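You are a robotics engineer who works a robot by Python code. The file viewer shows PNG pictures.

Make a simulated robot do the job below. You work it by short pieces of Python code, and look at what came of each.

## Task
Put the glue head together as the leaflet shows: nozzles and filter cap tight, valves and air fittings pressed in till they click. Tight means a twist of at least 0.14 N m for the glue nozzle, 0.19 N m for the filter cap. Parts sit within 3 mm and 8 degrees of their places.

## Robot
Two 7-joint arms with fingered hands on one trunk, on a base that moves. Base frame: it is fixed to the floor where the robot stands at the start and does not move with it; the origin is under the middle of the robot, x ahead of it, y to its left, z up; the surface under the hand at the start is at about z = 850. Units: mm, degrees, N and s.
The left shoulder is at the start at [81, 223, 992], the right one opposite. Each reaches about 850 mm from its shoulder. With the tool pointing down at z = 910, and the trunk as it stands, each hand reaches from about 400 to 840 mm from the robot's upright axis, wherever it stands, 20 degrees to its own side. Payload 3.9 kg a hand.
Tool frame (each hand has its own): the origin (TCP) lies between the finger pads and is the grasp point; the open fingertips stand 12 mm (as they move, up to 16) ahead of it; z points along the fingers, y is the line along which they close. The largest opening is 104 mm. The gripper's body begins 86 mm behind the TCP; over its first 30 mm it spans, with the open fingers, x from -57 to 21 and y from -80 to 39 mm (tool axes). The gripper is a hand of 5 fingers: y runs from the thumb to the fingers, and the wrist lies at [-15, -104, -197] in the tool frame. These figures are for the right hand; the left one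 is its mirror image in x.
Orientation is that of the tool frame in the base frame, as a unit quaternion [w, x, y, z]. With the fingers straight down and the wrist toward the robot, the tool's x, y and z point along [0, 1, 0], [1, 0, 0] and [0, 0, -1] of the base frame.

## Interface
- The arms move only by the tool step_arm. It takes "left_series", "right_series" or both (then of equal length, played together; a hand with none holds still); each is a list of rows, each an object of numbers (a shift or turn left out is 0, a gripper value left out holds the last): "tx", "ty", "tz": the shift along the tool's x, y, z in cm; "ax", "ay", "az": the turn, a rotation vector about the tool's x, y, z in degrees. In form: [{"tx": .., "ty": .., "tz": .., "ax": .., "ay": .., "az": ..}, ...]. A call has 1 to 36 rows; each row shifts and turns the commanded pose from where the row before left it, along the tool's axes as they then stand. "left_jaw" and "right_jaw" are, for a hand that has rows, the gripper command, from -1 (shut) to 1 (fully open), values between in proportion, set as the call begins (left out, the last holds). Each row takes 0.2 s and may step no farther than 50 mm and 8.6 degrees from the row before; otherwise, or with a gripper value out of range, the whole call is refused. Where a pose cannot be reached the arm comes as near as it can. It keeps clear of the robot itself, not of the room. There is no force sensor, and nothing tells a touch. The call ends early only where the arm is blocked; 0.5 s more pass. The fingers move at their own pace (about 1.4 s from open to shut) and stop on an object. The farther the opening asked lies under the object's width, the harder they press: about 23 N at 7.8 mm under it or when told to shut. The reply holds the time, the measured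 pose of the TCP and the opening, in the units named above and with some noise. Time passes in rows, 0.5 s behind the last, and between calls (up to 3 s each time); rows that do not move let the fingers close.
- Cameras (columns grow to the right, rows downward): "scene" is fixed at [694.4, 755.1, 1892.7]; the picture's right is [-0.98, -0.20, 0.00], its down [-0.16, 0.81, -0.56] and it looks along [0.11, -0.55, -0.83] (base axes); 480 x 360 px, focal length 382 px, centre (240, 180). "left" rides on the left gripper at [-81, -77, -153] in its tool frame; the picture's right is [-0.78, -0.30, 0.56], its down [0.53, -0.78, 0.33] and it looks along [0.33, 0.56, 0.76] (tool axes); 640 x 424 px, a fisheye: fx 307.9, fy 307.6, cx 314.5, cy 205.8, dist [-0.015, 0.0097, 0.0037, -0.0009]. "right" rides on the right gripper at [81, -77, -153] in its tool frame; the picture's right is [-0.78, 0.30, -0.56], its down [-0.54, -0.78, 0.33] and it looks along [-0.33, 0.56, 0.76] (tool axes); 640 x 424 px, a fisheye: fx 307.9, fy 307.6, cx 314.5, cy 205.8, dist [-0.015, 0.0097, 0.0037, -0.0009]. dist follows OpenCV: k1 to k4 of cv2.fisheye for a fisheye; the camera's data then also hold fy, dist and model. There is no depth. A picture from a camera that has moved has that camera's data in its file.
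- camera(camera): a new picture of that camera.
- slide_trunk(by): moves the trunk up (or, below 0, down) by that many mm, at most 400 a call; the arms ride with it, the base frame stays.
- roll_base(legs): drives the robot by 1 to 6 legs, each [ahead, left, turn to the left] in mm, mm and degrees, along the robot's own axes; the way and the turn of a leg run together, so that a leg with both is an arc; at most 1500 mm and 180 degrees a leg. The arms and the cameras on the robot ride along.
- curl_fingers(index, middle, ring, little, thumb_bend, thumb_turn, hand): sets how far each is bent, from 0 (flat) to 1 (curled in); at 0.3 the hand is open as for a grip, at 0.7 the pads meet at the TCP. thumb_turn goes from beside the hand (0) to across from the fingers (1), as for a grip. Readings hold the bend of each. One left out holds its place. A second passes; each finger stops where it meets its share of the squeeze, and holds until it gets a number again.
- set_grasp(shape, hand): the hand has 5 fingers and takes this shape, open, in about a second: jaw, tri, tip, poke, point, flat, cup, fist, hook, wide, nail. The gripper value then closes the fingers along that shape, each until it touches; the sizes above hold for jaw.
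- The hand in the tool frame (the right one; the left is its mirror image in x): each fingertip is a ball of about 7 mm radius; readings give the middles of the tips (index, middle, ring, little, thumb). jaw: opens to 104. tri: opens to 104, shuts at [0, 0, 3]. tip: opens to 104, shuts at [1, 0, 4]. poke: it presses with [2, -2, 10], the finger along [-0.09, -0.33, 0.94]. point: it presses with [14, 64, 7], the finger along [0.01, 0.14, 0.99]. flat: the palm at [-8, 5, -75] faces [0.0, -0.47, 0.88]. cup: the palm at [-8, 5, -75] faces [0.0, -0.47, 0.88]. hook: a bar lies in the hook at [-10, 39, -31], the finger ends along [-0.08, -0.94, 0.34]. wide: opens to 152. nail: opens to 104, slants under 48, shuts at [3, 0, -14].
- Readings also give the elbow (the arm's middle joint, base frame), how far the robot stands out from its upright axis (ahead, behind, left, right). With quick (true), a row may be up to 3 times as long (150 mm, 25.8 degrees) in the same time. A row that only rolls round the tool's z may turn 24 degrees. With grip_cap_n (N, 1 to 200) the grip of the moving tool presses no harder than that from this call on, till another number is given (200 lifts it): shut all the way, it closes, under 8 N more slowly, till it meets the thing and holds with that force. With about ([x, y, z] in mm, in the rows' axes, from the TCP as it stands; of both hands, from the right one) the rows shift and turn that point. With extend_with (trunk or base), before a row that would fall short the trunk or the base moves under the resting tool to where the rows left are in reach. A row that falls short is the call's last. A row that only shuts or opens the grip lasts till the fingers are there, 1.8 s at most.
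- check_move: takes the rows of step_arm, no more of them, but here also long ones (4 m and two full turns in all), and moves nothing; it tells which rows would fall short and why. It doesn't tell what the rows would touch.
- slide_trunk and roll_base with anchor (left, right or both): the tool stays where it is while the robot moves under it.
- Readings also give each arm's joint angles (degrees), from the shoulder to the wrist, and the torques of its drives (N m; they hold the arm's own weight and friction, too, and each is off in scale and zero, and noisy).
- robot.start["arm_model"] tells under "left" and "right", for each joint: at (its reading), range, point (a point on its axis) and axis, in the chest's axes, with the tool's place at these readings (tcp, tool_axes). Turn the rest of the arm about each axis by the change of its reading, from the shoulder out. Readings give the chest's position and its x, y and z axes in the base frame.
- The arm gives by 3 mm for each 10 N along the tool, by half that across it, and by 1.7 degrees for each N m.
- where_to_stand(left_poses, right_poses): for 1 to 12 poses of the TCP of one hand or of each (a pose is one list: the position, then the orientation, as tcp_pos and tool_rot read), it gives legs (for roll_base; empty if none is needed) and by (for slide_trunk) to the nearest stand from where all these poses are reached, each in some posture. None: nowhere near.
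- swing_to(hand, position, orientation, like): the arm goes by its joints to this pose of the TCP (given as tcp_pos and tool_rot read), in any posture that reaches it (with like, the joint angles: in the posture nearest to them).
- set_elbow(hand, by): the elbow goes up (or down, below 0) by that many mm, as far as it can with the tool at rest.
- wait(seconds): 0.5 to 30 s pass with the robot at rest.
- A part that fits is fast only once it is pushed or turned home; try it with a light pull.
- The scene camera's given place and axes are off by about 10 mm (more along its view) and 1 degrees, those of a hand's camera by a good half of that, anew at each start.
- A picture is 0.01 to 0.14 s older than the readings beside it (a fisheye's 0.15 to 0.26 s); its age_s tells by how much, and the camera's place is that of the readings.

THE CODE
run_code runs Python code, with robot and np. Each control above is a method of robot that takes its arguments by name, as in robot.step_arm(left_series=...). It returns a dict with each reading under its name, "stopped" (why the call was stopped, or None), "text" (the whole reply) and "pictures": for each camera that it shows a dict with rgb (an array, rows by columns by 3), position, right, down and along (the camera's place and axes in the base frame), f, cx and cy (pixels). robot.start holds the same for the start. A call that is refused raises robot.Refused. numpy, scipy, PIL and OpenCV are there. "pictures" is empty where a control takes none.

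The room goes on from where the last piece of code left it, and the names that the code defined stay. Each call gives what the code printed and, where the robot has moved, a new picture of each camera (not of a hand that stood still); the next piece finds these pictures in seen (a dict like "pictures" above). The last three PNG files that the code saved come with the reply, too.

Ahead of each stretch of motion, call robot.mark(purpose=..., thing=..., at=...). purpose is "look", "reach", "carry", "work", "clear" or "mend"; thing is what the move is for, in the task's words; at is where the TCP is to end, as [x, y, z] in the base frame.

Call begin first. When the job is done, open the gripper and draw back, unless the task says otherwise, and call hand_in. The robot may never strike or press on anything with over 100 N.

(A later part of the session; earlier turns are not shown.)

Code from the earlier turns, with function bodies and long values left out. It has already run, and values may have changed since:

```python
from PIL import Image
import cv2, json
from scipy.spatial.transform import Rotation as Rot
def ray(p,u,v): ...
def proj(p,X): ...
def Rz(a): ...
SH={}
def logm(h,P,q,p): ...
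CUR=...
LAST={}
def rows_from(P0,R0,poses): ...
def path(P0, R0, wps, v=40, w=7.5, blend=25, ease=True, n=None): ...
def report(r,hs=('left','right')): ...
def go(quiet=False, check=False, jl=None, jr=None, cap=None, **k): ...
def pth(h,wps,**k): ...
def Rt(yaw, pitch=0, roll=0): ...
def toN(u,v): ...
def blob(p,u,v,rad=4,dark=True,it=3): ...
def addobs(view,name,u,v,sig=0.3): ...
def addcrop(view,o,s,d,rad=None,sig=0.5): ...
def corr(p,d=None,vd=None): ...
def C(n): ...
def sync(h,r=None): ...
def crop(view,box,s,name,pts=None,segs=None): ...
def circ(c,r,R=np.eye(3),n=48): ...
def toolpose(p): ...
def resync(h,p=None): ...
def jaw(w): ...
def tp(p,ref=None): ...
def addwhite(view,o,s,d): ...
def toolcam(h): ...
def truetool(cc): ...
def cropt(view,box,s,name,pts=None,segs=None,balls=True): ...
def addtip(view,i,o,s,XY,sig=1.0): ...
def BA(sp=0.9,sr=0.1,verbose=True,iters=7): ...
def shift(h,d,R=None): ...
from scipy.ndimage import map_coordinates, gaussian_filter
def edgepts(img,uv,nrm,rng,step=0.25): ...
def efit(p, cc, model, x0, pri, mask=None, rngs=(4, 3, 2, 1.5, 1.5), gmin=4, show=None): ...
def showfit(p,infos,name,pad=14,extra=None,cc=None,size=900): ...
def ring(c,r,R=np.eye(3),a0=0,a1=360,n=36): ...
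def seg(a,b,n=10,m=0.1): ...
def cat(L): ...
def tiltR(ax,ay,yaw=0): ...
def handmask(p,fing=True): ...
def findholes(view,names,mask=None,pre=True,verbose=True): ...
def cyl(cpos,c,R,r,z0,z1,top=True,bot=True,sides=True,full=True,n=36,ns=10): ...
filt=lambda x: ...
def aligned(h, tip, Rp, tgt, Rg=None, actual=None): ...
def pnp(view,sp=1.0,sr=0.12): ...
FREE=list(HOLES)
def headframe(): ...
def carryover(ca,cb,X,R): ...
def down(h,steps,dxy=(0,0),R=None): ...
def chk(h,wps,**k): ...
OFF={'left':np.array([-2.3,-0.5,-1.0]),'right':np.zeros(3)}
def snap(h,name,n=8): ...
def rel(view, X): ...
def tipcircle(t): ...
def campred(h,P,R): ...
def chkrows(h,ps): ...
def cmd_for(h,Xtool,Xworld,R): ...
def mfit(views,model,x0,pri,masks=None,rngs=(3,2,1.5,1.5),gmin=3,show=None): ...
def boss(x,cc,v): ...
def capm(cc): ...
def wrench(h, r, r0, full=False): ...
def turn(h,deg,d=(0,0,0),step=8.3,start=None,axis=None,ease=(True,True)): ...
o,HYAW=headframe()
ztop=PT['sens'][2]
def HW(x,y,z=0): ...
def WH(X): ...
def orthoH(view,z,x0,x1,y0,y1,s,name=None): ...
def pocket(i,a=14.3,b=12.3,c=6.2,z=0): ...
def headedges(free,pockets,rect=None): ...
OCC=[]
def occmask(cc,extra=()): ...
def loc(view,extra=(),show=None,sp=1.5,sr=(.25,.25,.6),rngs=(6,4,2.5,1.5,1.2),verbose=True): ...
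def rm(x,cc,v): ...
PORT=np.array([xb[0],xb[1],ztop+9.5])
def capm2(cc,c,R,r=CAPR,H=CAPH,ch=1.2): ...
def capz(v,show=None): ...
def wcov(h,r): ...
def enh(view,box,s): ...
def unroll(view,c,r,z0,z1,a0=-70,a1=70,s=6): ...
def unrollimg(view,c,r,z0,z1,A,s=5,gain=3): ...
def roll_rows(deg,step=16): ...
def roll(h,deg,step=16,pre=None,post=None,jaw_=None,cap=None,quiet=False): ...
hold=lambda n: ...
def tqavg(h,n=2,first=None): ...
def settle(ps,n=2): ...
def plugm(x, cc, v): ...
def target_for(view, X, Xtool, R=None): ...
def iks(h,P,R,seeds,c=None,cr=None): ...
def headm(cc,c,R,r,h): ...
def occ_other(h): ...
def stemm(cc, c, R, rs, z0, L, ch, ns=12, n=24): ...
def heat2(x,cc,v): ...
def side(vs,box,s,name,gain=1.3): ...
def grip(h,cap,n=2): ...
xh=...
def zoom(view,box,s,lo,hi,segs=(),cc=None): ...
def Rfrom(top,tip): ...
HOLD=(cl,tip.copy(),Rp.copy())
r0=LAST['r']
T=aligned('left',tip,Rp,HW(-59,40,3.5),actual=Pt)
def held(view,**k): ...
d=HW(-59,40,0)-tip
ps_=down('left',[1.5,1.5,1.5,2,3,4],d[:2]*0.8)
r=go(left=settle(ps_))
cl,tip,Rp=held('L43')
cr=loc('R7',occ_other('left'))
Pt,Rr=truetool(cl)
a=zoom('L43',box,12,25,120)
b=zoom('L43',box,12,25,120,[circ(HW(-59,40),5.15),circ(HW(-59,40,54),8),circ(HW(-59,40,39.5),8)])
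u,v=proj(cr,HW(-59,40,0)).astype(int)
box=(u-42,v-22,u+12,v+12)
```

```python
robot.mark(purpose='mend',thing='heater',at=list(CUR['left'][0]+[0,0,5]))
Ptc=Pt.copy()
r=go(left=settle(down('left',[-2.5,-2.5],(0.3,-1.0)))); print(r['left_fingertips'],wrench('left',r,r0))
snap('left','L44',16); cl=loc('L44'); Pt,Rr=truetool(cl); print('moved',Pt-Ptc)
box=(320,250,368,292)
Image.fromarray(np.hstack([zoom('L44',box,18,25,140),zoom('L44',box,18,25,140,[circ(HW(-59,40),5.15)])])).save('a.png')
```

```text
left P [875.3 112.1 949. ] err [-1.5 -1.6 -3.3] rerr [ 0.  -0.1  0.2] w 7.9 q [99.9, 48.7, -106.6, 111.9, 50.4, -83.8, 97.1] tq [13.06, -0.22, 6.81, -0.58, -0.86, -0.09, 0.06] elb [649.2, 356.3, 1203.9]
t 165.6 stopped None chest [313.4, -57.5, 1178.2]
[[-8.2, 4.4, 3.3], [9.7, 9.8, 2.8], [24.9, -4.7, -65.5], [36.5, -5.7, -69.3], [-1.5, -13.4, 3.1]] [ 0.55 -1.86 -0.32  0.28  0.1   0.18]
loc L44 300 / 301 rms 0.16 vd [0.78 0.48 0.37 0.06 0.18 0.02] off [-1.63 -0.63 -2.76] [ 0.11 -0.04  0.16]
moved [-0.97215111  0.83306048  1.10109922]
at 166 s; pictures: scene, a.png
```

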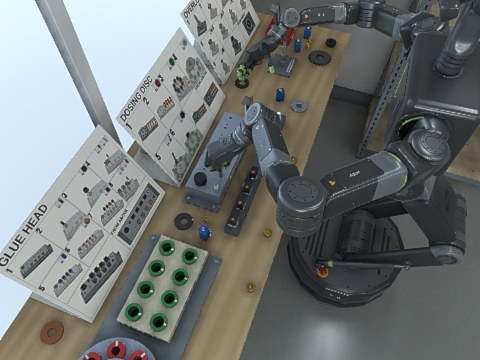

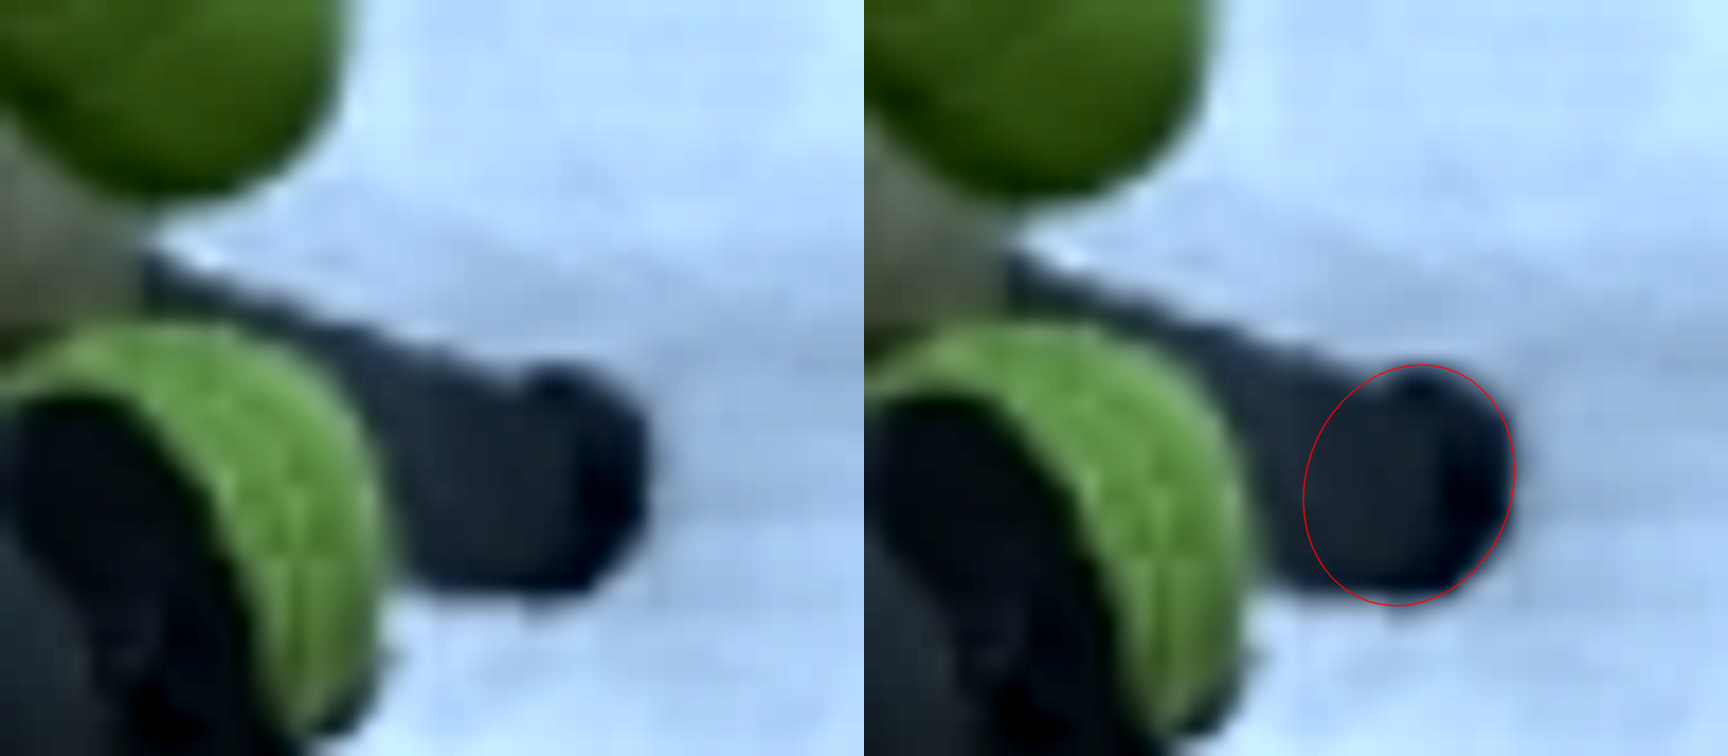

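```python
def hmove(h,dx,dy,dz=0,n=2): 
    d=Rz(HYAW)@np.array([dx,dy,dz]); return settle([(CUR[h][0]+d,CUR[h][1])],n)
Ptc=Pt.copy()
r=go(left=hmove('left',1.2,-1.9,0.3),quiet=True)
snap('left','L45',16); cl=loc('L45'); Pt,Rr=truetool(cl); print('moved',Rz(-HYAW)@(Pt-Ptc))
def holezoom(view,hole,rad,name='a.png',lo=25,hi=140):
    u,v=proj(C(view),hole).round().astype(int); box=(u-32,v-26,u+14,v+16) if view[0]=='L' else (u-14,v-26,u+32,v+16)
    Image.fromarray(np.hstack([zoom(view,box,18,lo,hi),zoom(view,box,18,lo,hi,[circ(hole,rad)])])).save(name); print((proj(C(view),hole)+.5-box[:2])*18)
holezoom('L45',HW(-59,40),5.15)
```

```text
loc L45 302 / 304 rms 0.16 vd [ 1.45  1.38  0.25 -0.06  0.23 -0.01] off [-1.18  0.06 -2.21] [0.05 0.15 0.11]
moved [ 1.51602499 -1.1374176   0.85726449]
[579.37827072 483.20650705]
at 166 s; pictures: scene, a.png
```

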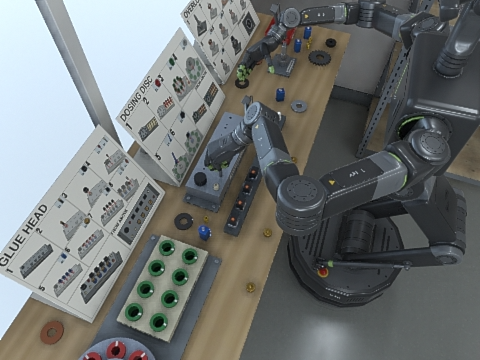

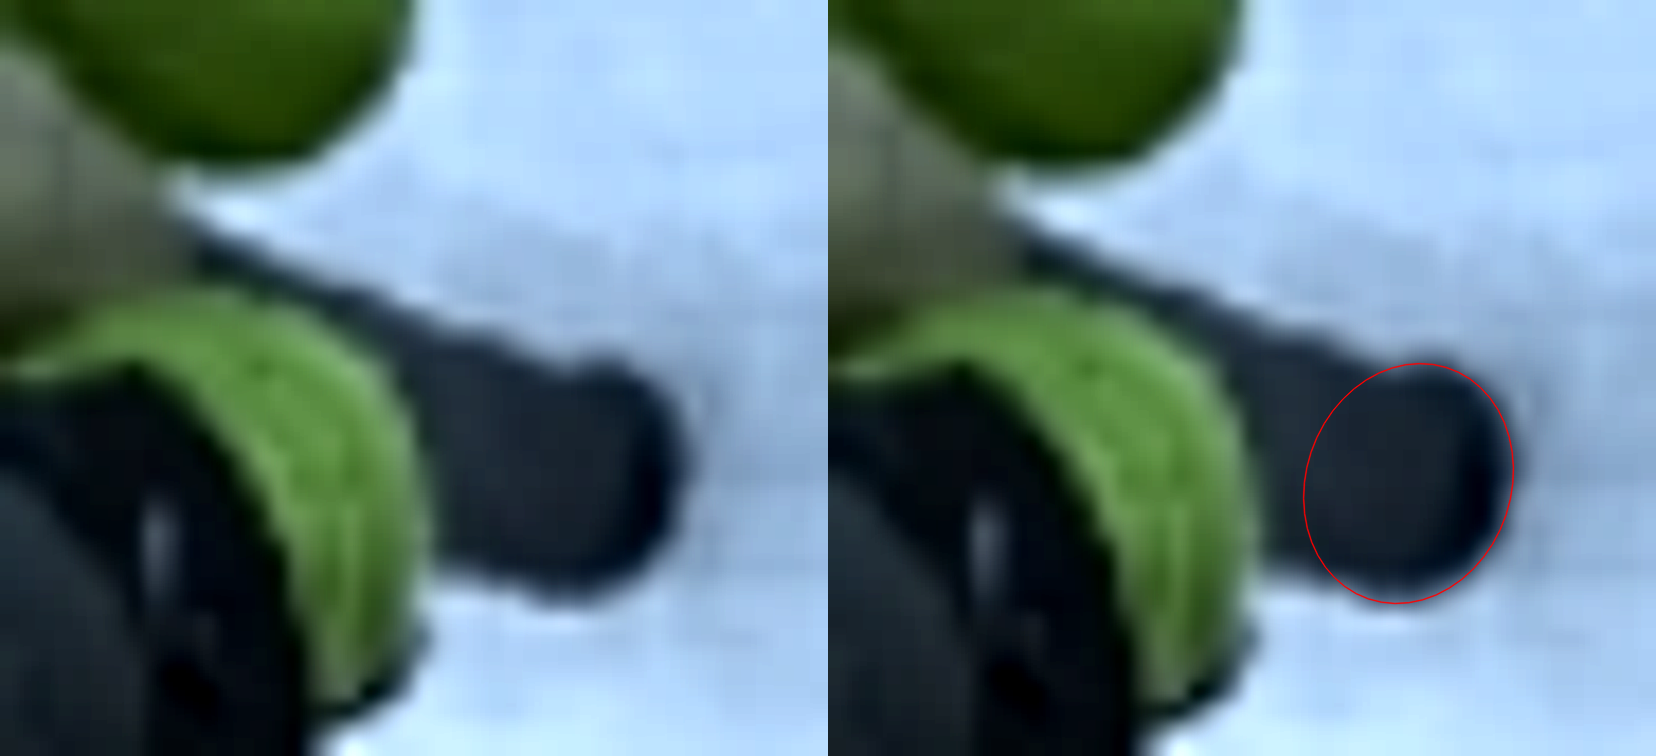

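```python
Ptc=Pt.copy(); r0=LAST['r']
d=Rz(HYAW)@np.array([0.8,-0.3,0])
r=go(left=settle(down('left',[0,0,1,1,1,1,1.2],d[:2]))); print(r['left_fingertips'],wrench('left',r,r0))
snap('left','L46',16); cl=loc('L46'); Pt,Rr=truetool(cl); print('moved',Rz(-HYAW)@(Pt-Ptc))
holezoom('L46',HW(-59,40),5.15); side(['L45','L46'],(285,235,365,305),8,'b.png')
```

```text
left P [876.  109.5 945.8] err [-2.3 -1.6 -1.6] rerr [ 0.  -0.1  0.2] w 7.6 q [99.3, 48.2, -106.5, 111.5, 50.0, -83.6, 97.4] tq [13.61, -0.78, 6.69, -0.65, -0.83, -0.09, -0.02] elb [648.3, 352.0, 1201.8]
t 168.4 stopped None chest [313.4, -57.5, 1178.2]
[[-7.6, 2.6, 1.9], [8.9, 10.7, 4.2], [24.9, -4.7, -65.5], [36.5, -5.7, -69.3], [1.0, -13.9, 3.4]] [-0.86 -0.67 -0.32  0.15 -0.18  0.16]
loc L46 300 / 301 rms 0.17 vd [0.76 1.04 0.08 0.04 0.15 0.1 ] off [-2.04 -0.43 -1.82] [0.05 0.04 0.15]
moved [ 0.0460603  -0.93603747 -4.81705479]
[589.50509864 483.68426352]
at 168 s; pictures: scene, left, a.png, b.png
```

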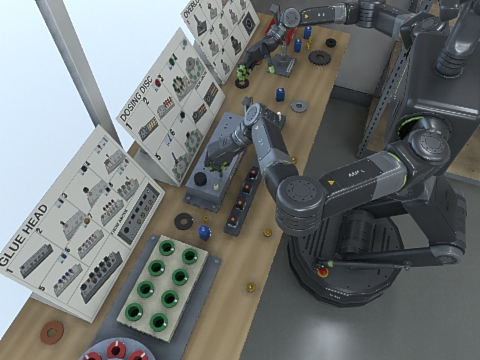

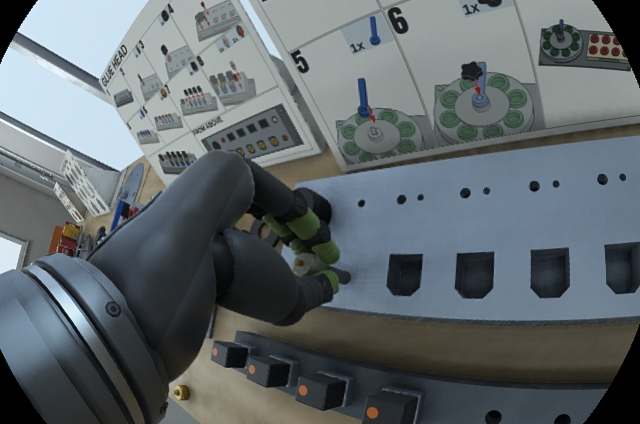

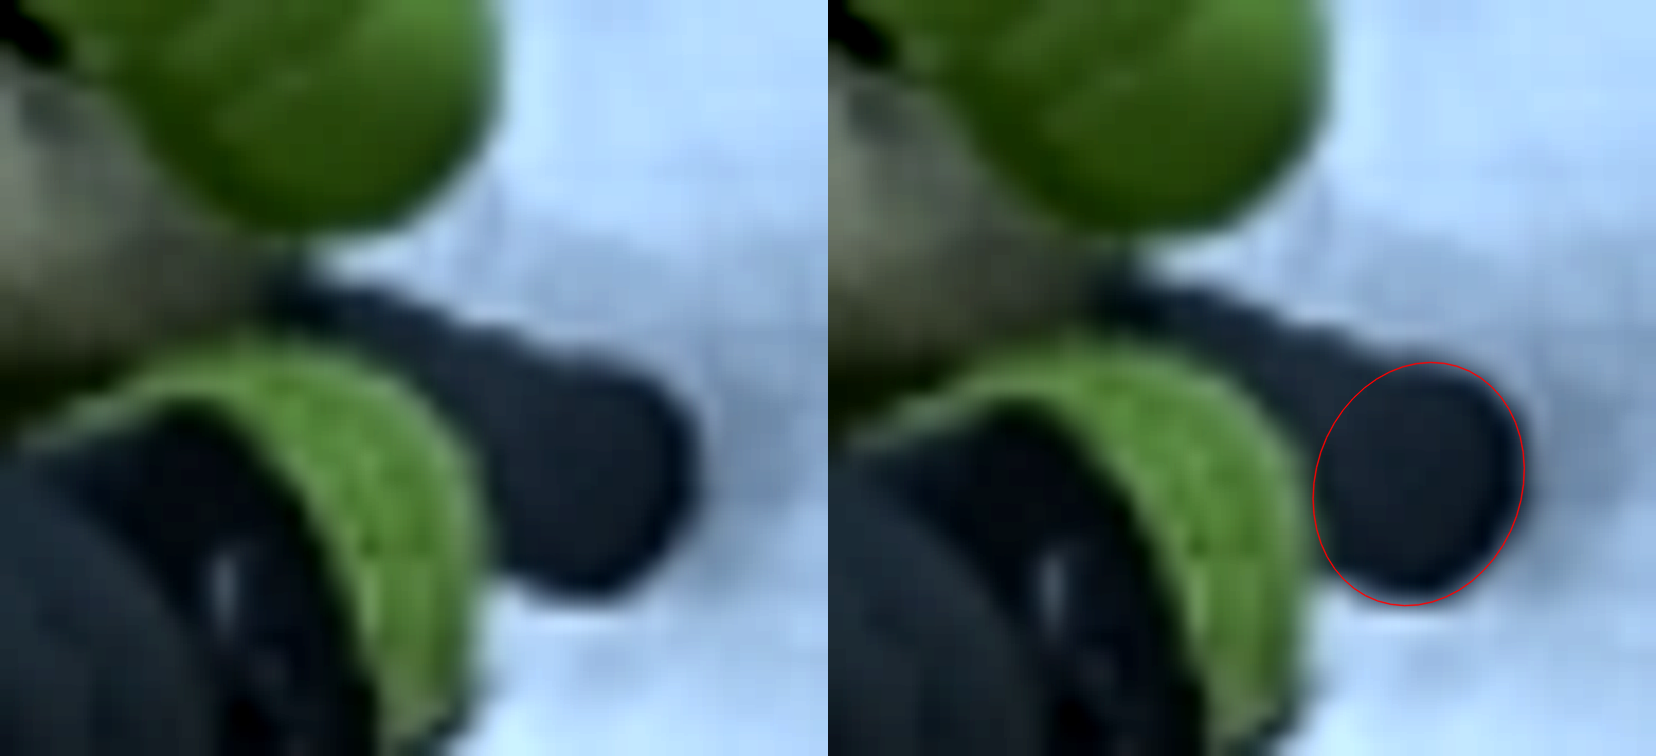

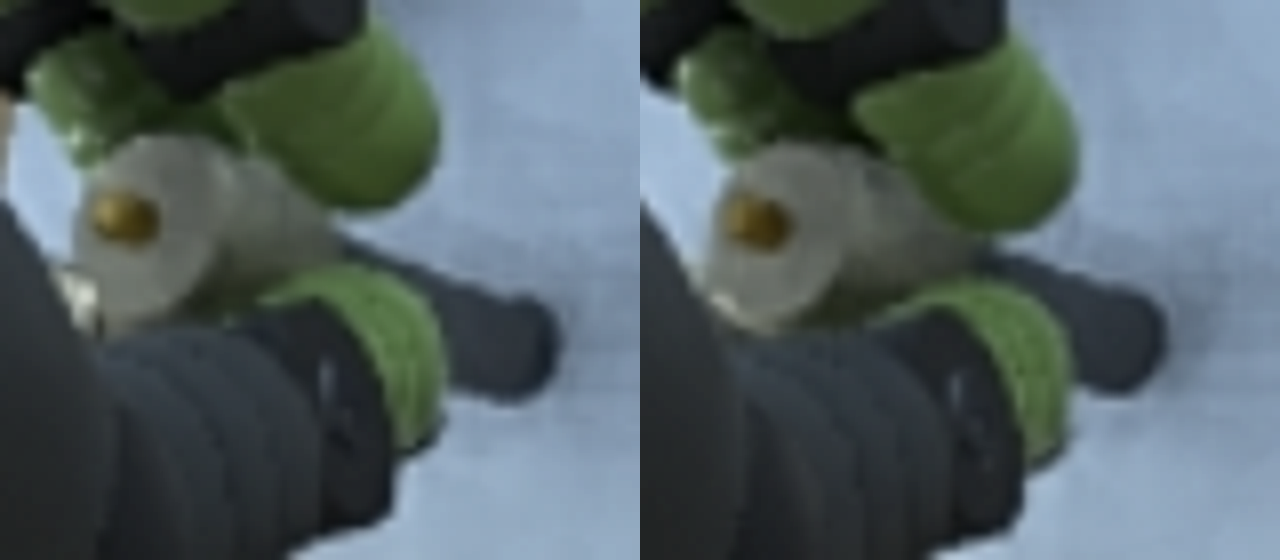

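```python
r0=LAST['r']
ps_=down('left',[2,4,6,7,5,3],(0.4,0.3))
robot.mark(purpose='work',thing='heater',at=list(ps_[-1][0]))
r=go(left=settle(ps_,1)); print(r['left_fingertips'],wrench('left',r,r0))
def redm(x,cc,v): return cat(cyl(cc['position'],np.array(x[:3]),np.eye(3),x[4],-x[3],0,ns=5,n=28))
XR=mfit(['L33','L39','L10','L29','R2'],redm,[745.3,-75.5,901,16,8],[2,2,3,3,1],show='c.png'); print(XR)
robot.mark(purpose='clear',thing='heater',at=list(CUR['left'][0]+[0,0,30]))
go(left=down('left',[0]),jl=jaw(30),quiet=True)
P0=CUR['left'][0]; RS=Rt(5)
PRE=np.array([XR[0],XR[1],XR[2]-5+3.5+22])-RS@np.array([2.5,0,0])-np.array([-1.4,-1.4,-2.4])
robot.mark(purpose='reach',thing='sensor',at=list(PRE))
r=go(left=settle(pth('left',[(P0+[0,0,35],Rt(20)),((P0+PRE)/2+[0,0,38],Rt(12)),(PRE+[3,5,14],RS),(PRE,RS)],v=30,blend=15)),jl=jaw(36))
OCC.append((HW(-59,40,0),8,ztop,ztop+20)); FREE.remove('h2')
snap('left','L47'); snap('right','R8',12); cl=loc('L47'); cr=loc('R8',occ_other('left'))
x,i=efit(SH['L47'],cl,lambda x: cat(headm(cl,x[:3],np.eye(3),XR[4],XR[3])),XR[:3],[1.5,1.5,.2],mask=handmask(SH['L47']),show='a.png'); print(x,XR[:3],i['good'],i['n'])
u,v=proj(cr,HW(-63,60,8)).astype(int); crop('R8',(u-30,v-35,u+30,v+20),16,'b.png',[],[circ(HW(-59,40,14.5),8),circ(HW(-59,40,0),8),circ(HW(-63,86,14.5),8)])
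```

```text
left P [876.8 110.3 919.5] err [-1.9 -1.1 -0.9] rerr [ 0.  -0.1  0.3] w 7.2 q [96.0, 47.5, -107.4, 110.3, 46.8, -82.0, 99.2] tq [12.89, -2.02, 6.73, 0.04, -0.88, 0.46, 0.14] elb [654.2, 349.1, 1187.3]
t 170.1 stopped None chest [314.3, -56.7, 1178.2]
[[-8.6, 2.0, 3.0], [8.9, 10.7, 4.2], [24.9, -4.7, -65.5], [36.5, -5.7, -69.3], [0.7, -13.3, 1.8]] [-0.2   2.73  2.   -0.06  0.28 -0.07]
[('L33', 52, 52), ('L39', 50, 52), ('L10', 47, 52), ('L29', 44, 49), ('R2', 52, 52)]
[746.31294374 -75.98716099 900.46865259  14.24001166   7.92916737]
left P [746.7 -77.7 919.2] err [-1.2 -0.6 -4.2] rerr [ 0.3  0.  -0.1] w 36.4 q [93.2, 22.4, -103.9, 120.4, 50.1, -93.4, 114.9] tq [13.85, 0.16, 6.37, 0.09, -0.66, -0.21, -0.03] elb [708.2, 217.3, 1183.2]
t 174.6 stopped None chest [313.6, -58.5, 1182.6]
loc L47 155 / 156 rms 0.17 vd [ 1.17  0.11  0.25  0.11 -0.01 -0.07] off [-0.2  -0.72 -3.53] [ 0.35 -0.05 -0.09]
loc R8 380 / 380 rms 0.21 vd [-1.51  2.51 -2.56 -0.01  0.11 -0.11] off [-1.73  2.32 -2.22] [-0.18  0.22 -0.34]
[746.51304963 -75.89532377 900.43544231] [746.31294374 -75.98716099 900.46865259] 44 51
at 175 s; pictures: scene, left, c.png, a.png, b.png
```

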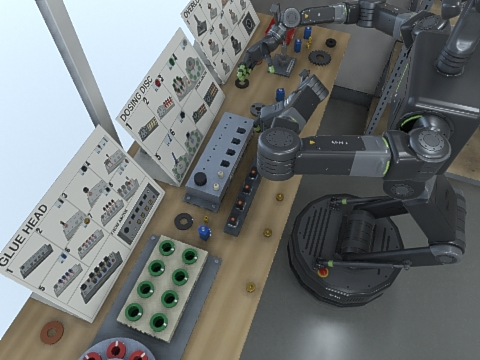

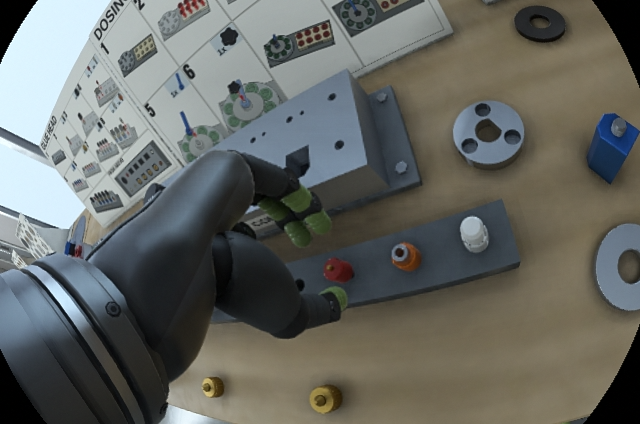

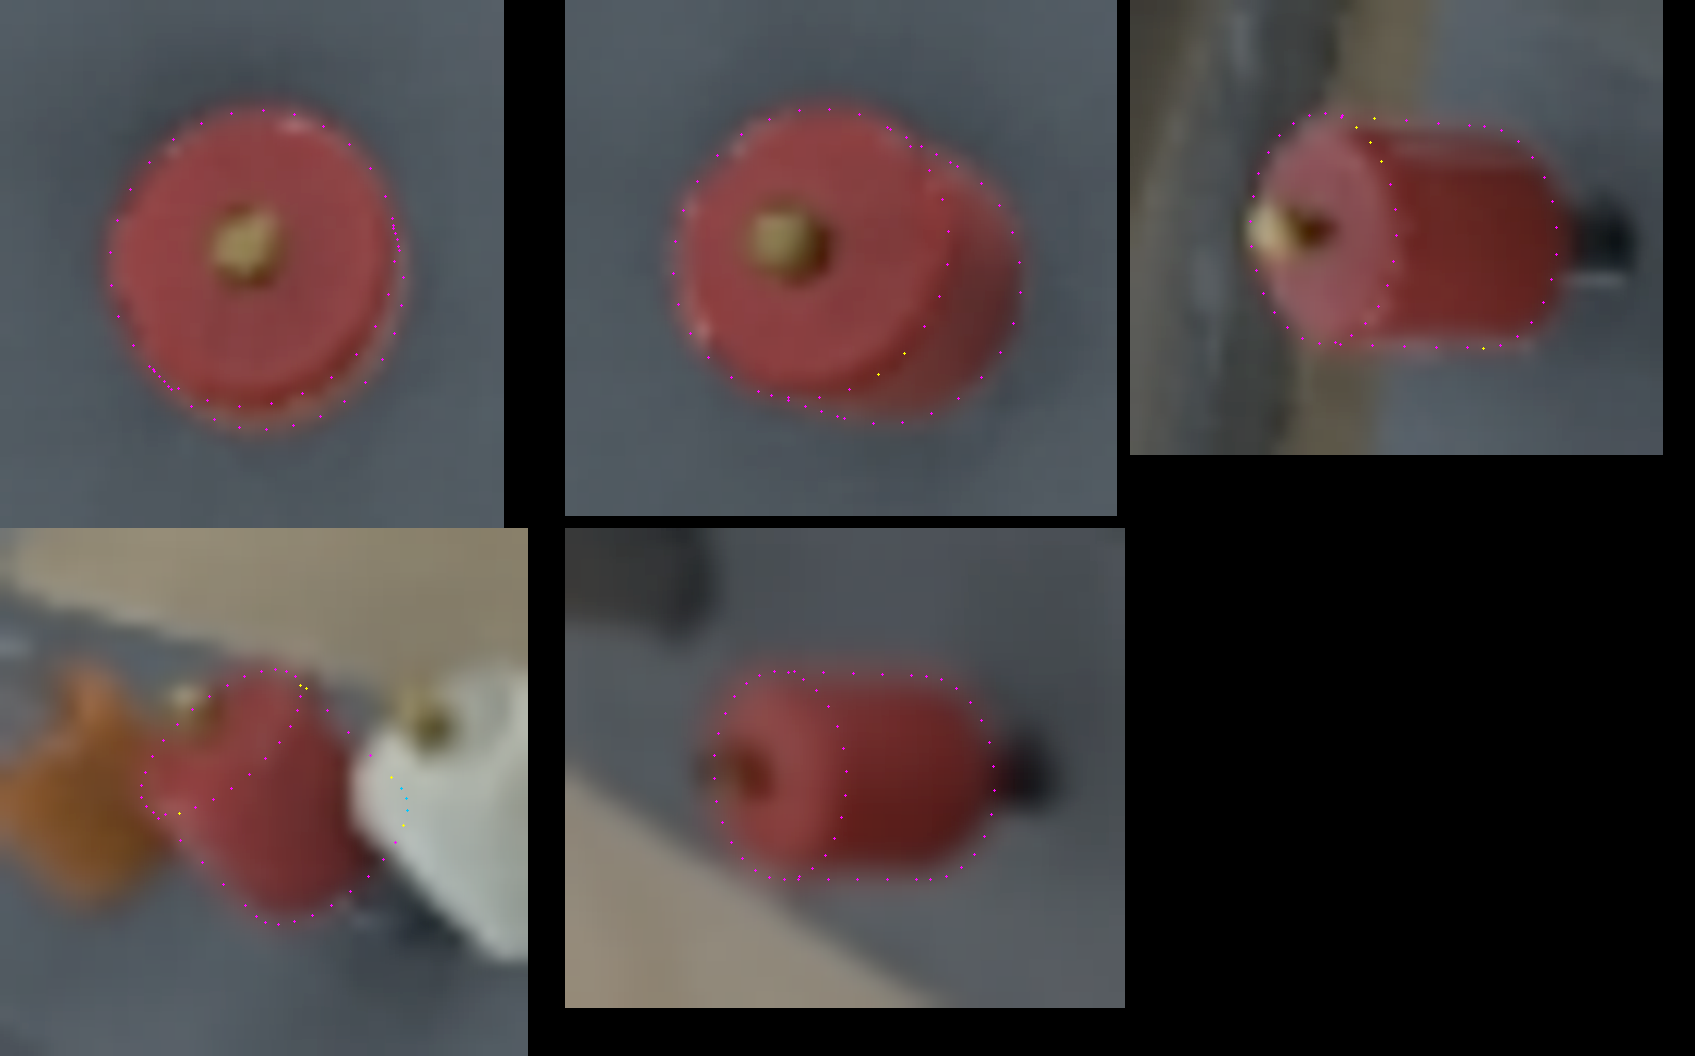

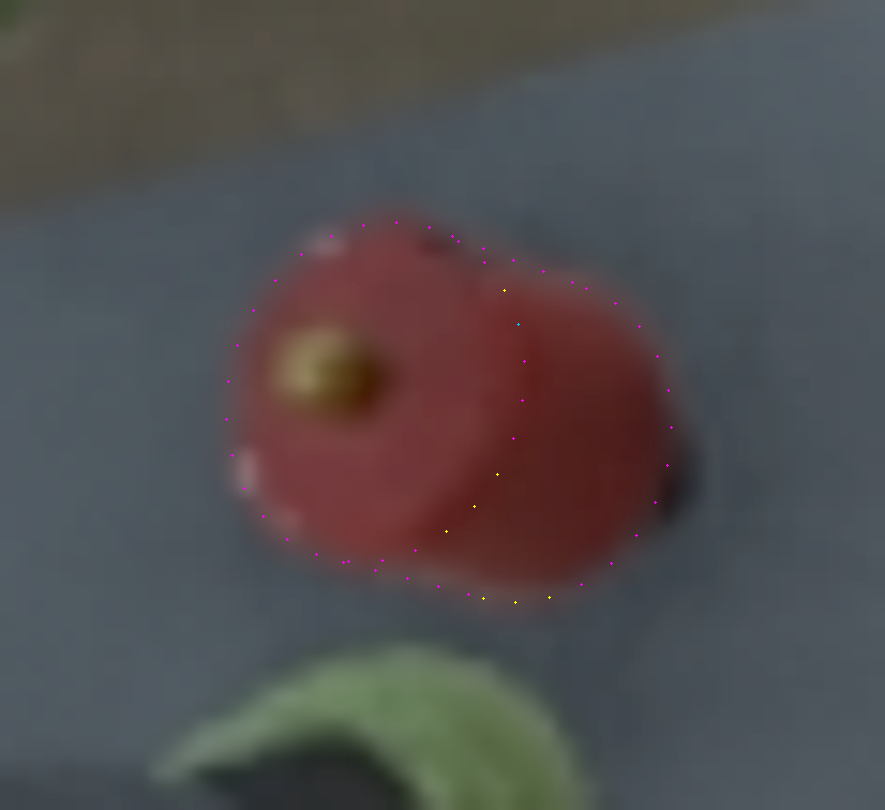

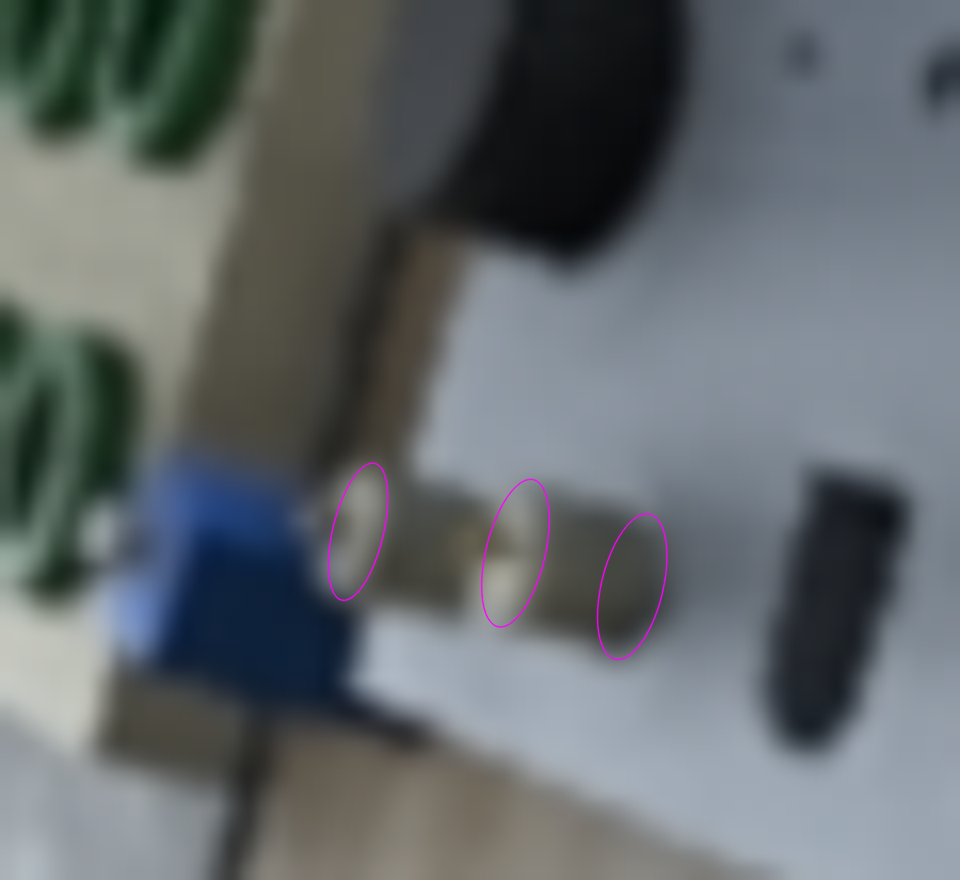

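```python
off=np.array([-0.8,-0.7,-2.6])
PL=np.array([x[0],x[1],XR[2]-5.2])-RS@np.array([2.5,-0.3,3.5])-off
robot.mark(purpose='reach',thing='sensor',at=list(PL))
go(left=settle(pth('left',[(PL+[0,0,10],RS),(PL,RS)],v=8),1),quiet=True)
r=grip('left',14); snap('left','L48'); cl=loc('L48'); Pt,Rr=truetool(cl); ctop=Rr.T@(np.array([x[0],x[1],XR[2]])-Pt); print('head top in tool (rack)',ctop)
cc_=tipcircle(r['left_fingertips'])[0]; d=RS@np.array([ctop[0]-cc_[0]-0.4,ctop[1]-cc_[1]-0.4,0]); print(d)
P0,R0=CUR['left']; OFF['left']=np.array([-1.0,-0.3,-1.4]); RI=Rt(HYAW)
hov=cmd_for('left',[3.3,0,ctop[2]],HW(0,34,44.2+12),RI)
robot.mark(purpose='carry',thing='sensor',at=list(hov))
ps_=[(P0+d+[0,0,z],R0) for z in (0,4,11,20,32)]
ps_+=path(*ps_[-1],[(P0+d+[8,5,78],R0),(hov+[-12,-8,16],RI),(hov+[0,0,6],RI)],v=30,ease=True,blend=15)+[(hov+[0,0,2.5],RI),(hov,RI)]
r=go(left=settle(ps_)); print(r['left_fingertips'],tipcircle(r['left_fingertips']))
snap('left','L49',12); snap('right','R9',16); cl=loc('L49'); cr=loc('R9',occ_other('left')); Pt,Rr=truetool(cl)
top=Pt+Rr@np.array([3.3,0,ctop[2]])
xh=mfit(['L49'],heat2,[*top,0,0,44.2,2.85,1.0],[2,2,.3,4,4,.05,.2,.3],masks={'L49':handmask(SH['L49'])},rngs=(5,4,3,2,1.5,1.5),gmin=2,show='a.png'); print(xh.round(2))
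Rp=tiltR(*xh[3:5]); tip=xh[:3]-Rp[:,2]*xh[5]; print(WH(tip).round(2),Rr.T@(xh[:3]-Pt))
u,v=proj(cr,tip).astype(int); crop('R9',(u-35,v-20,u+15,v+15),20,'b.png',[tip,HW(0,34,0)])
crop('L49',(295,235,375,305),11,'c.png',[tip,HW(0,34,0)])
```

```text
tips [-8.4, 3.3, 3.0] [9.0, 11.7, 4.5] [-1.4, -12.8, 2.3] w 8.1 (array([ 4.29, -0.76]), 13.32, 3.27)
loc L48 191 / 193 rms 0.18 vd [ 1.35  0.14 -0.22  0.07  0.09 -0.07] off [-0.94 -1.6  -1.97] [ 0.39 -0.02 -0.06]
head top in tool (rack) [ 3.39357947 -0.08559531 -1.05175386]
[ 0.38635099 -1.26757131  0.        ]
left P [928.8  96.2 960.8] err [-1.9 -1.4 -0.6] rerr [ 0.1 -0.1 -0.1] w 6.7 q [98.2, 51.2, -102.3, 98.2, 62.6, -57.7, 55.3] tq [14.12, -1.3, 6.95, -0.33, -0.59, 0.48, 0.03] elb [637.8, 364.6, 1199.4]
t 182.9 stopped None chest [314.4, -57.5, 1179.7]
[[-9.2, 3.5, 3.9], [9.0, 11.7, 4.5], [24.7, -4.3, -64.8], [37.0, -5.4, -70.3], [-0.1, -12.3, 2.3]] (array([3.26, 0.15]), 12.9, 3.57)
loc L49 347 / 349 rms 0.15 vd [ 0.99 -0.12 -0.85  0.    0.09 -0.09] off [-1.13 -0.86 -2.04] [ 0.14  0.09 -0.13]
loc R9 324 / 325 rms 0.21 vd [-1.04  2.   -2.14  0.05  0.16 -0.03] off [-1.74  3.11 -1.98] [-0.21  0.19 -0.34]
[('L49', 36, 36)]
[931.48 101.38 960.41  -0.     3.13  44.2    2.8    0.98]
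[-1.35 34.64 11.46] [ 4.96302381  1.02976025 -1.08587855]
at 183 s; pictures: scene, left, a.png, b.png, c.png
```

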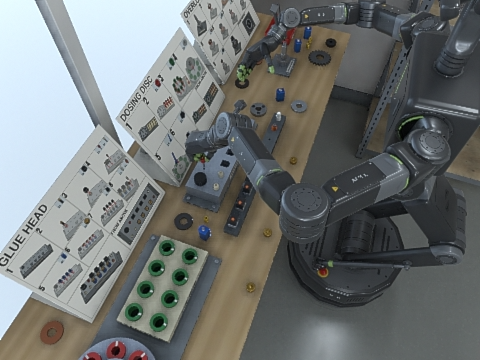

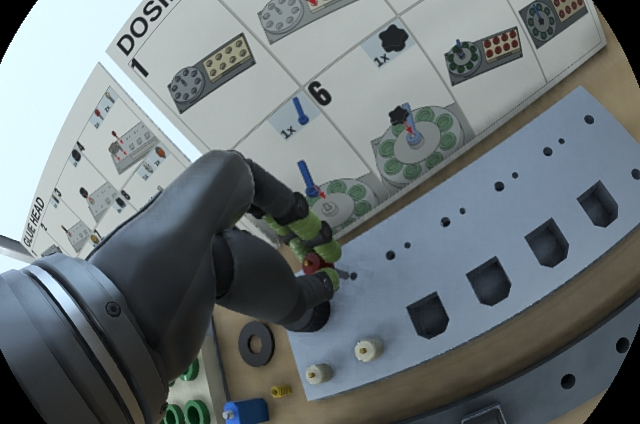

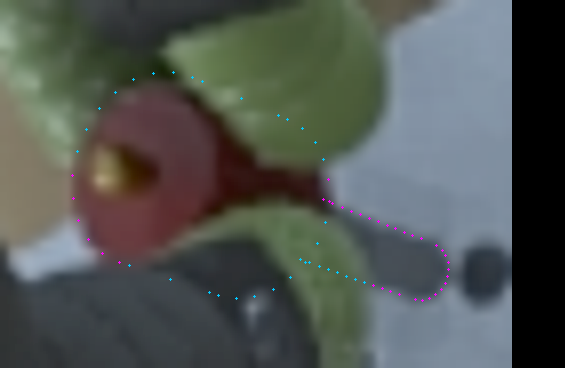

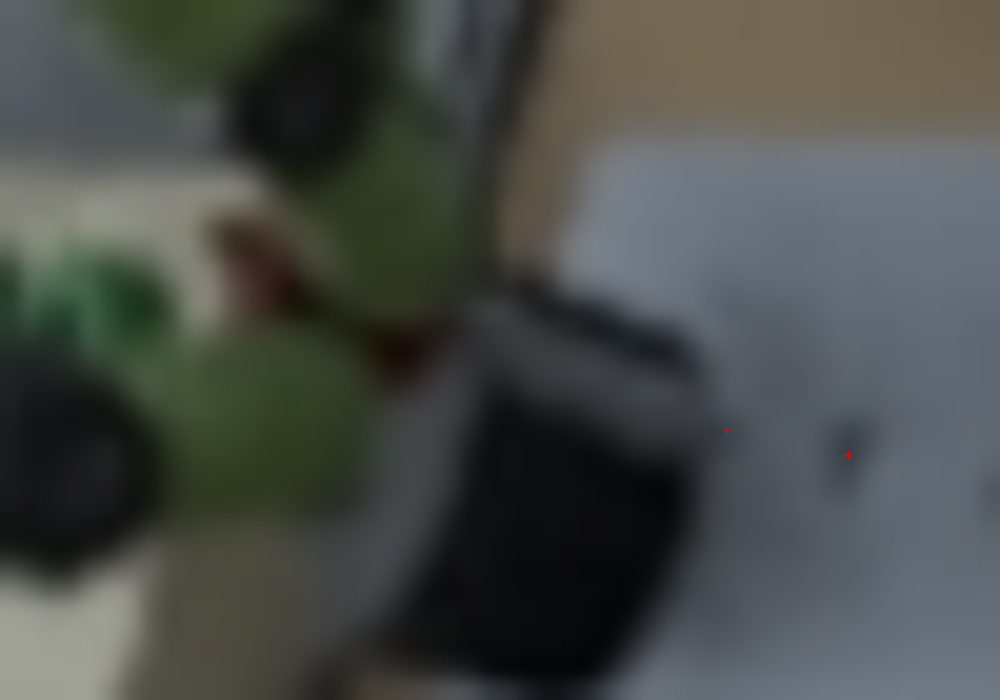

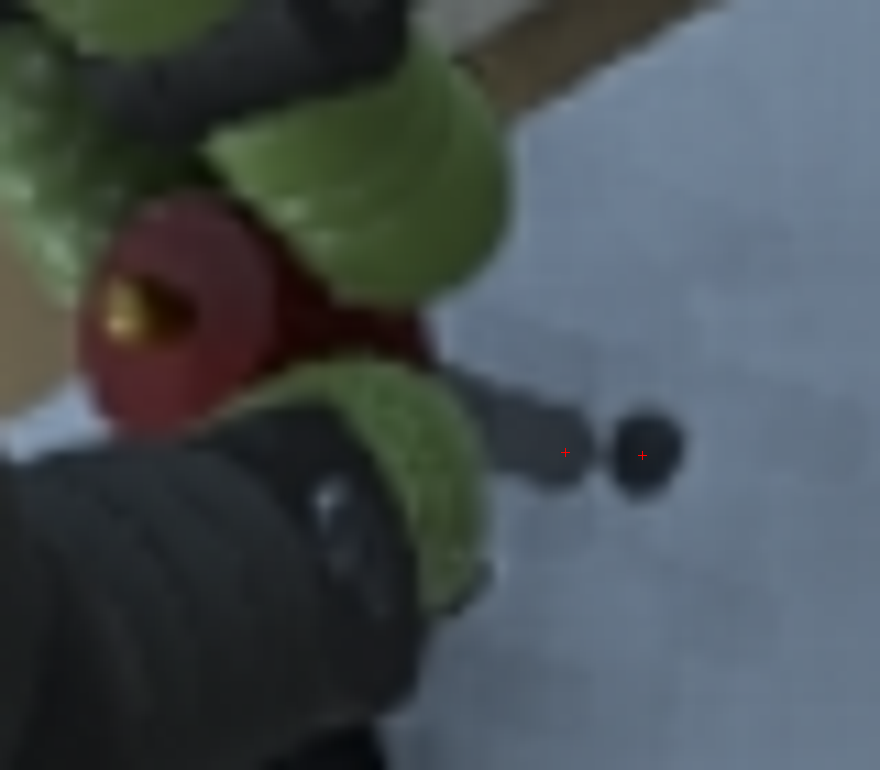

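```python
def warp_to(src,dst,X0,box,s):
    # picture src resampled into view dst, exact for points at the depth of X0
    cd=C(dst); cs=C(src); us=box[0]+(np.arange((box[2]-box[0])*s)+.5)/s-.5; vs=box[1]+(np.arange((box[3]-box[1])*s)+.5)/s-.5
    D=np.linalg.norm(X0-cd['position']); g=np.array([[ray(cd,u,v) for u in np.linspace(us[0],us[-1],9)] for v in np.linspace(vs[0],vs[-1],9)])
    uv=proj(cs,cd['position']+D*g).astype(np.float32)
    yy,xx=np.meshgrid(np.linspace(0,8,len(vs)),np.linspace(0,8,len(us)),indexing='ij'); m=[map_coordinates(uv[...,k],[yy,xx],order=1).astype(np.float32) for k in range(2)]
    return cv2.remap(SH[src]['rgb'].astype(np.float32),m[0],m[1],cv2.INTER_CUBIC)
box=(u-35,v-20,u+15,v+15); A=warp_to('R9','R9',PORT,box,20); B=warp_to('R8','R9',PORT,box,20)
k=A[150:250,800:950].mean()/B[150:250,800:950].mean(); Dm=np.clip(128+(A-k*B)*4,0,255).astype(np.uint8)
ex=[np.vstack(stemm(cr,xh[:3],Rp,2.8,15,44.2,1.0)[k][0] for k in [j]) if False else stemm(cr,xh[:3],Rp,2.8,15,44.2,1.0)[j][0] for j in range(3)]
for S in ex:
    for q in (proj(cr,S)+.5-box[:2])*20: cv2.circle(Dm,(int(q[0]),int(q[1])),2,(255,0,0),-1)
Image.fromarray(np.vstack([np.clip((A-10)*2.3,0,255).astype(np.uint8),Dm])).save('a.png')
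```

```text
at 183 s; pictures: a.png
```

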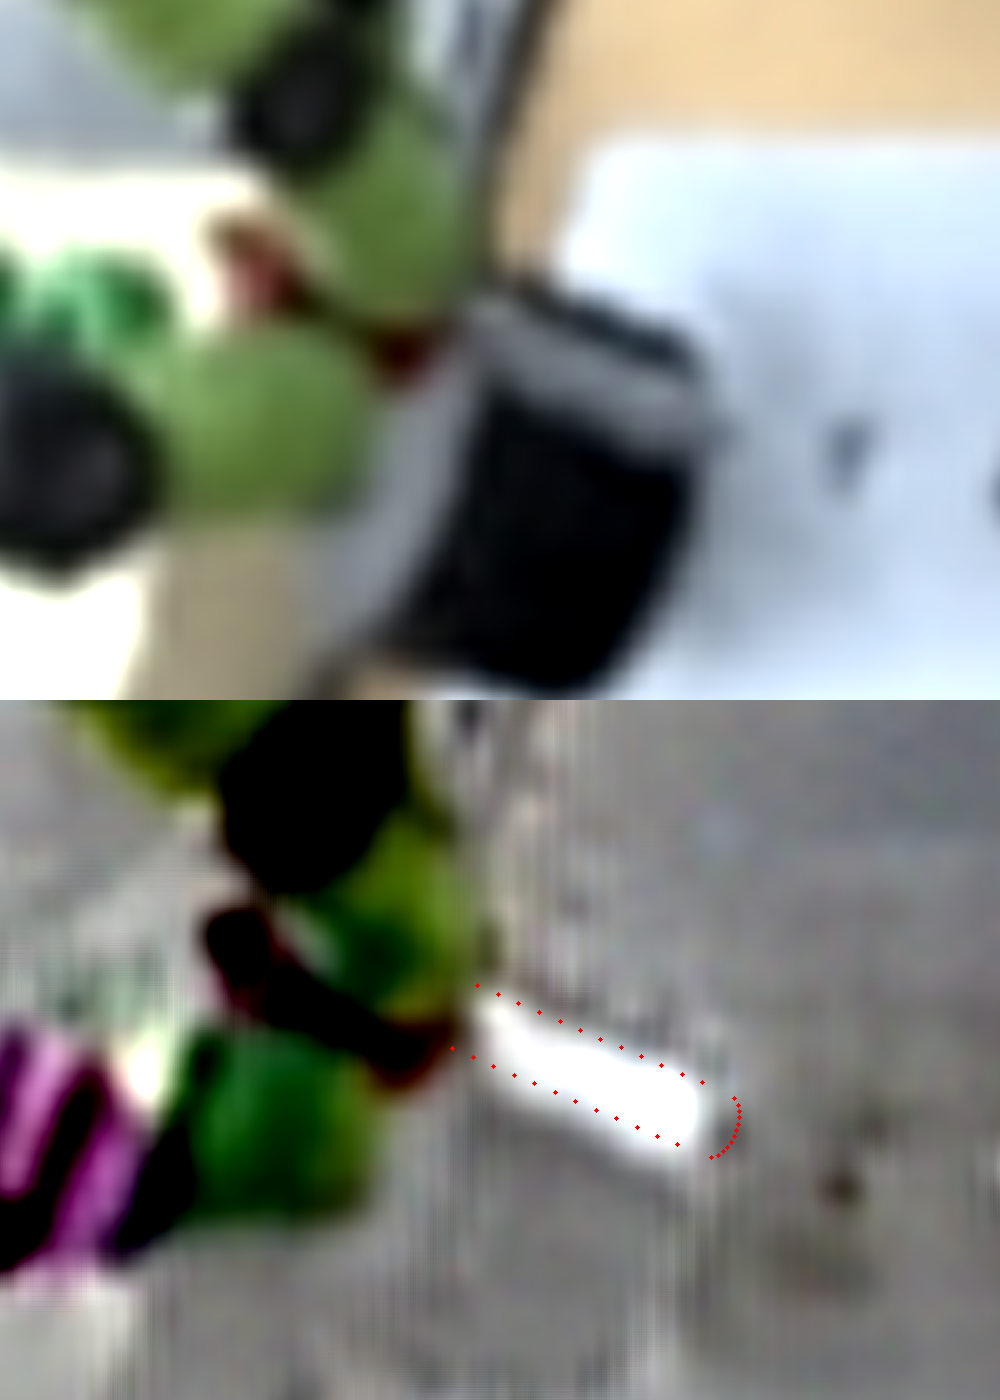

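```python
tip=HW(-1.95,34.0,13.0); Rp=tiltR(0,3.1)
HOLD=(cl,tip.copy(),Rp.copy()); r0=LAST['r']
T=aligned('left',tip,Rp,HW(0,34,3.5),actual=Pt)
r=go(left=settle(pth('left',[T],v=3,w=1.5)),quiet=True); print(r['left_fingertips'])
cl,tip,Rp=held('L50'); snap('right','R10',16); cr=loc('R10',occ_other('left'))
def tipov(cc,tip,Rp,rs,ch,Ls=20): return [a for a,b in stemm(cc,tip+Rp[:,2]*Ls,Rp,rs,0,Ls,ch)]
def holezoom(view,hole,rad,name='a.png',lo=25,hi=140,ov=()):
    u,v=proj(C(view),hole).round().astype(int); box=(u-32,v-26,u+14,v+16) if view[0]=='L' else (u-14,v-26,u+32,v+16)
    Image.fromarray(np.hstack([zoom(view,box,18,lo,hi),zoom(view,box,18,lo,hi,[circ(hole,rad)]+list(ov))])).save(name)
holezoom('L50',HW(0,34),3.15,ov=tipov(cl,tip,Rp,2.8,1.0))
def diffzoom(cur,ref,X,ov=(),name='b.png',gain=4):
    cr=C(cur); u,v=proj(cr,X).astype(int); box=(u-30,v-18,u+15,v+12); A=warp_to(cur,cur,X,box,20); B=warp_to(ref,cur,X,box,20)
    k=np.median(A[:,-150:])/np.median(B[:,-150:]); Dm=np.clip(128+(A-k*B)*gain,0,255).astype(np.uint8); Ai=np.clip((A-10)*1.9,0,255).astype(np.uint8); Ao=Ai.copy()
    for S in ov:
        for q in (proj(cr,S)+.5-box[:2])*20: cv2.circle(Dm,(int(q[0]),int(q[1])),2,(255,0,0),-1); cv2.circle(Ao,(int(q[0]),int(q[1])),2,(255,0,0),-1)
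    Image.fromarray(np.vstack([Ao,Dm])).save(name)
diffzoom('R10','R8',HW(0,34),tipov(cr,tip,Rp,2.8,1.0,28)+[circ(HW(0,34),3.15,n=12)])
```

```text
[[-8.1, 3.6, 2.7], [8.8, 10.9, 2.2], [24.7, -4.3, -64.8], [37.0, -5.4, -70.3], [-0.1, -12.3, 2.3]]
loc L50 337 / 337 rms 0.14 vd [0.3  0.5  0.24 0.03 0.16 0.  ] off [-1.07 -0.41 -1.75] [ 0.22  0.39 -0.09]
tip [-0.24 34.47  3.8 ] tilt [ 0.1  0.3 10.5]
loc R10 307 / 307 rms 0.2 vd [-1.06  1.85 -1.98  0.03  0.18 -0.05] off [-1.76  3.01 -1.86] [-0.22  0.2  -0.35]
at 185 s; pictures: scene, left, a.png, b.png
```

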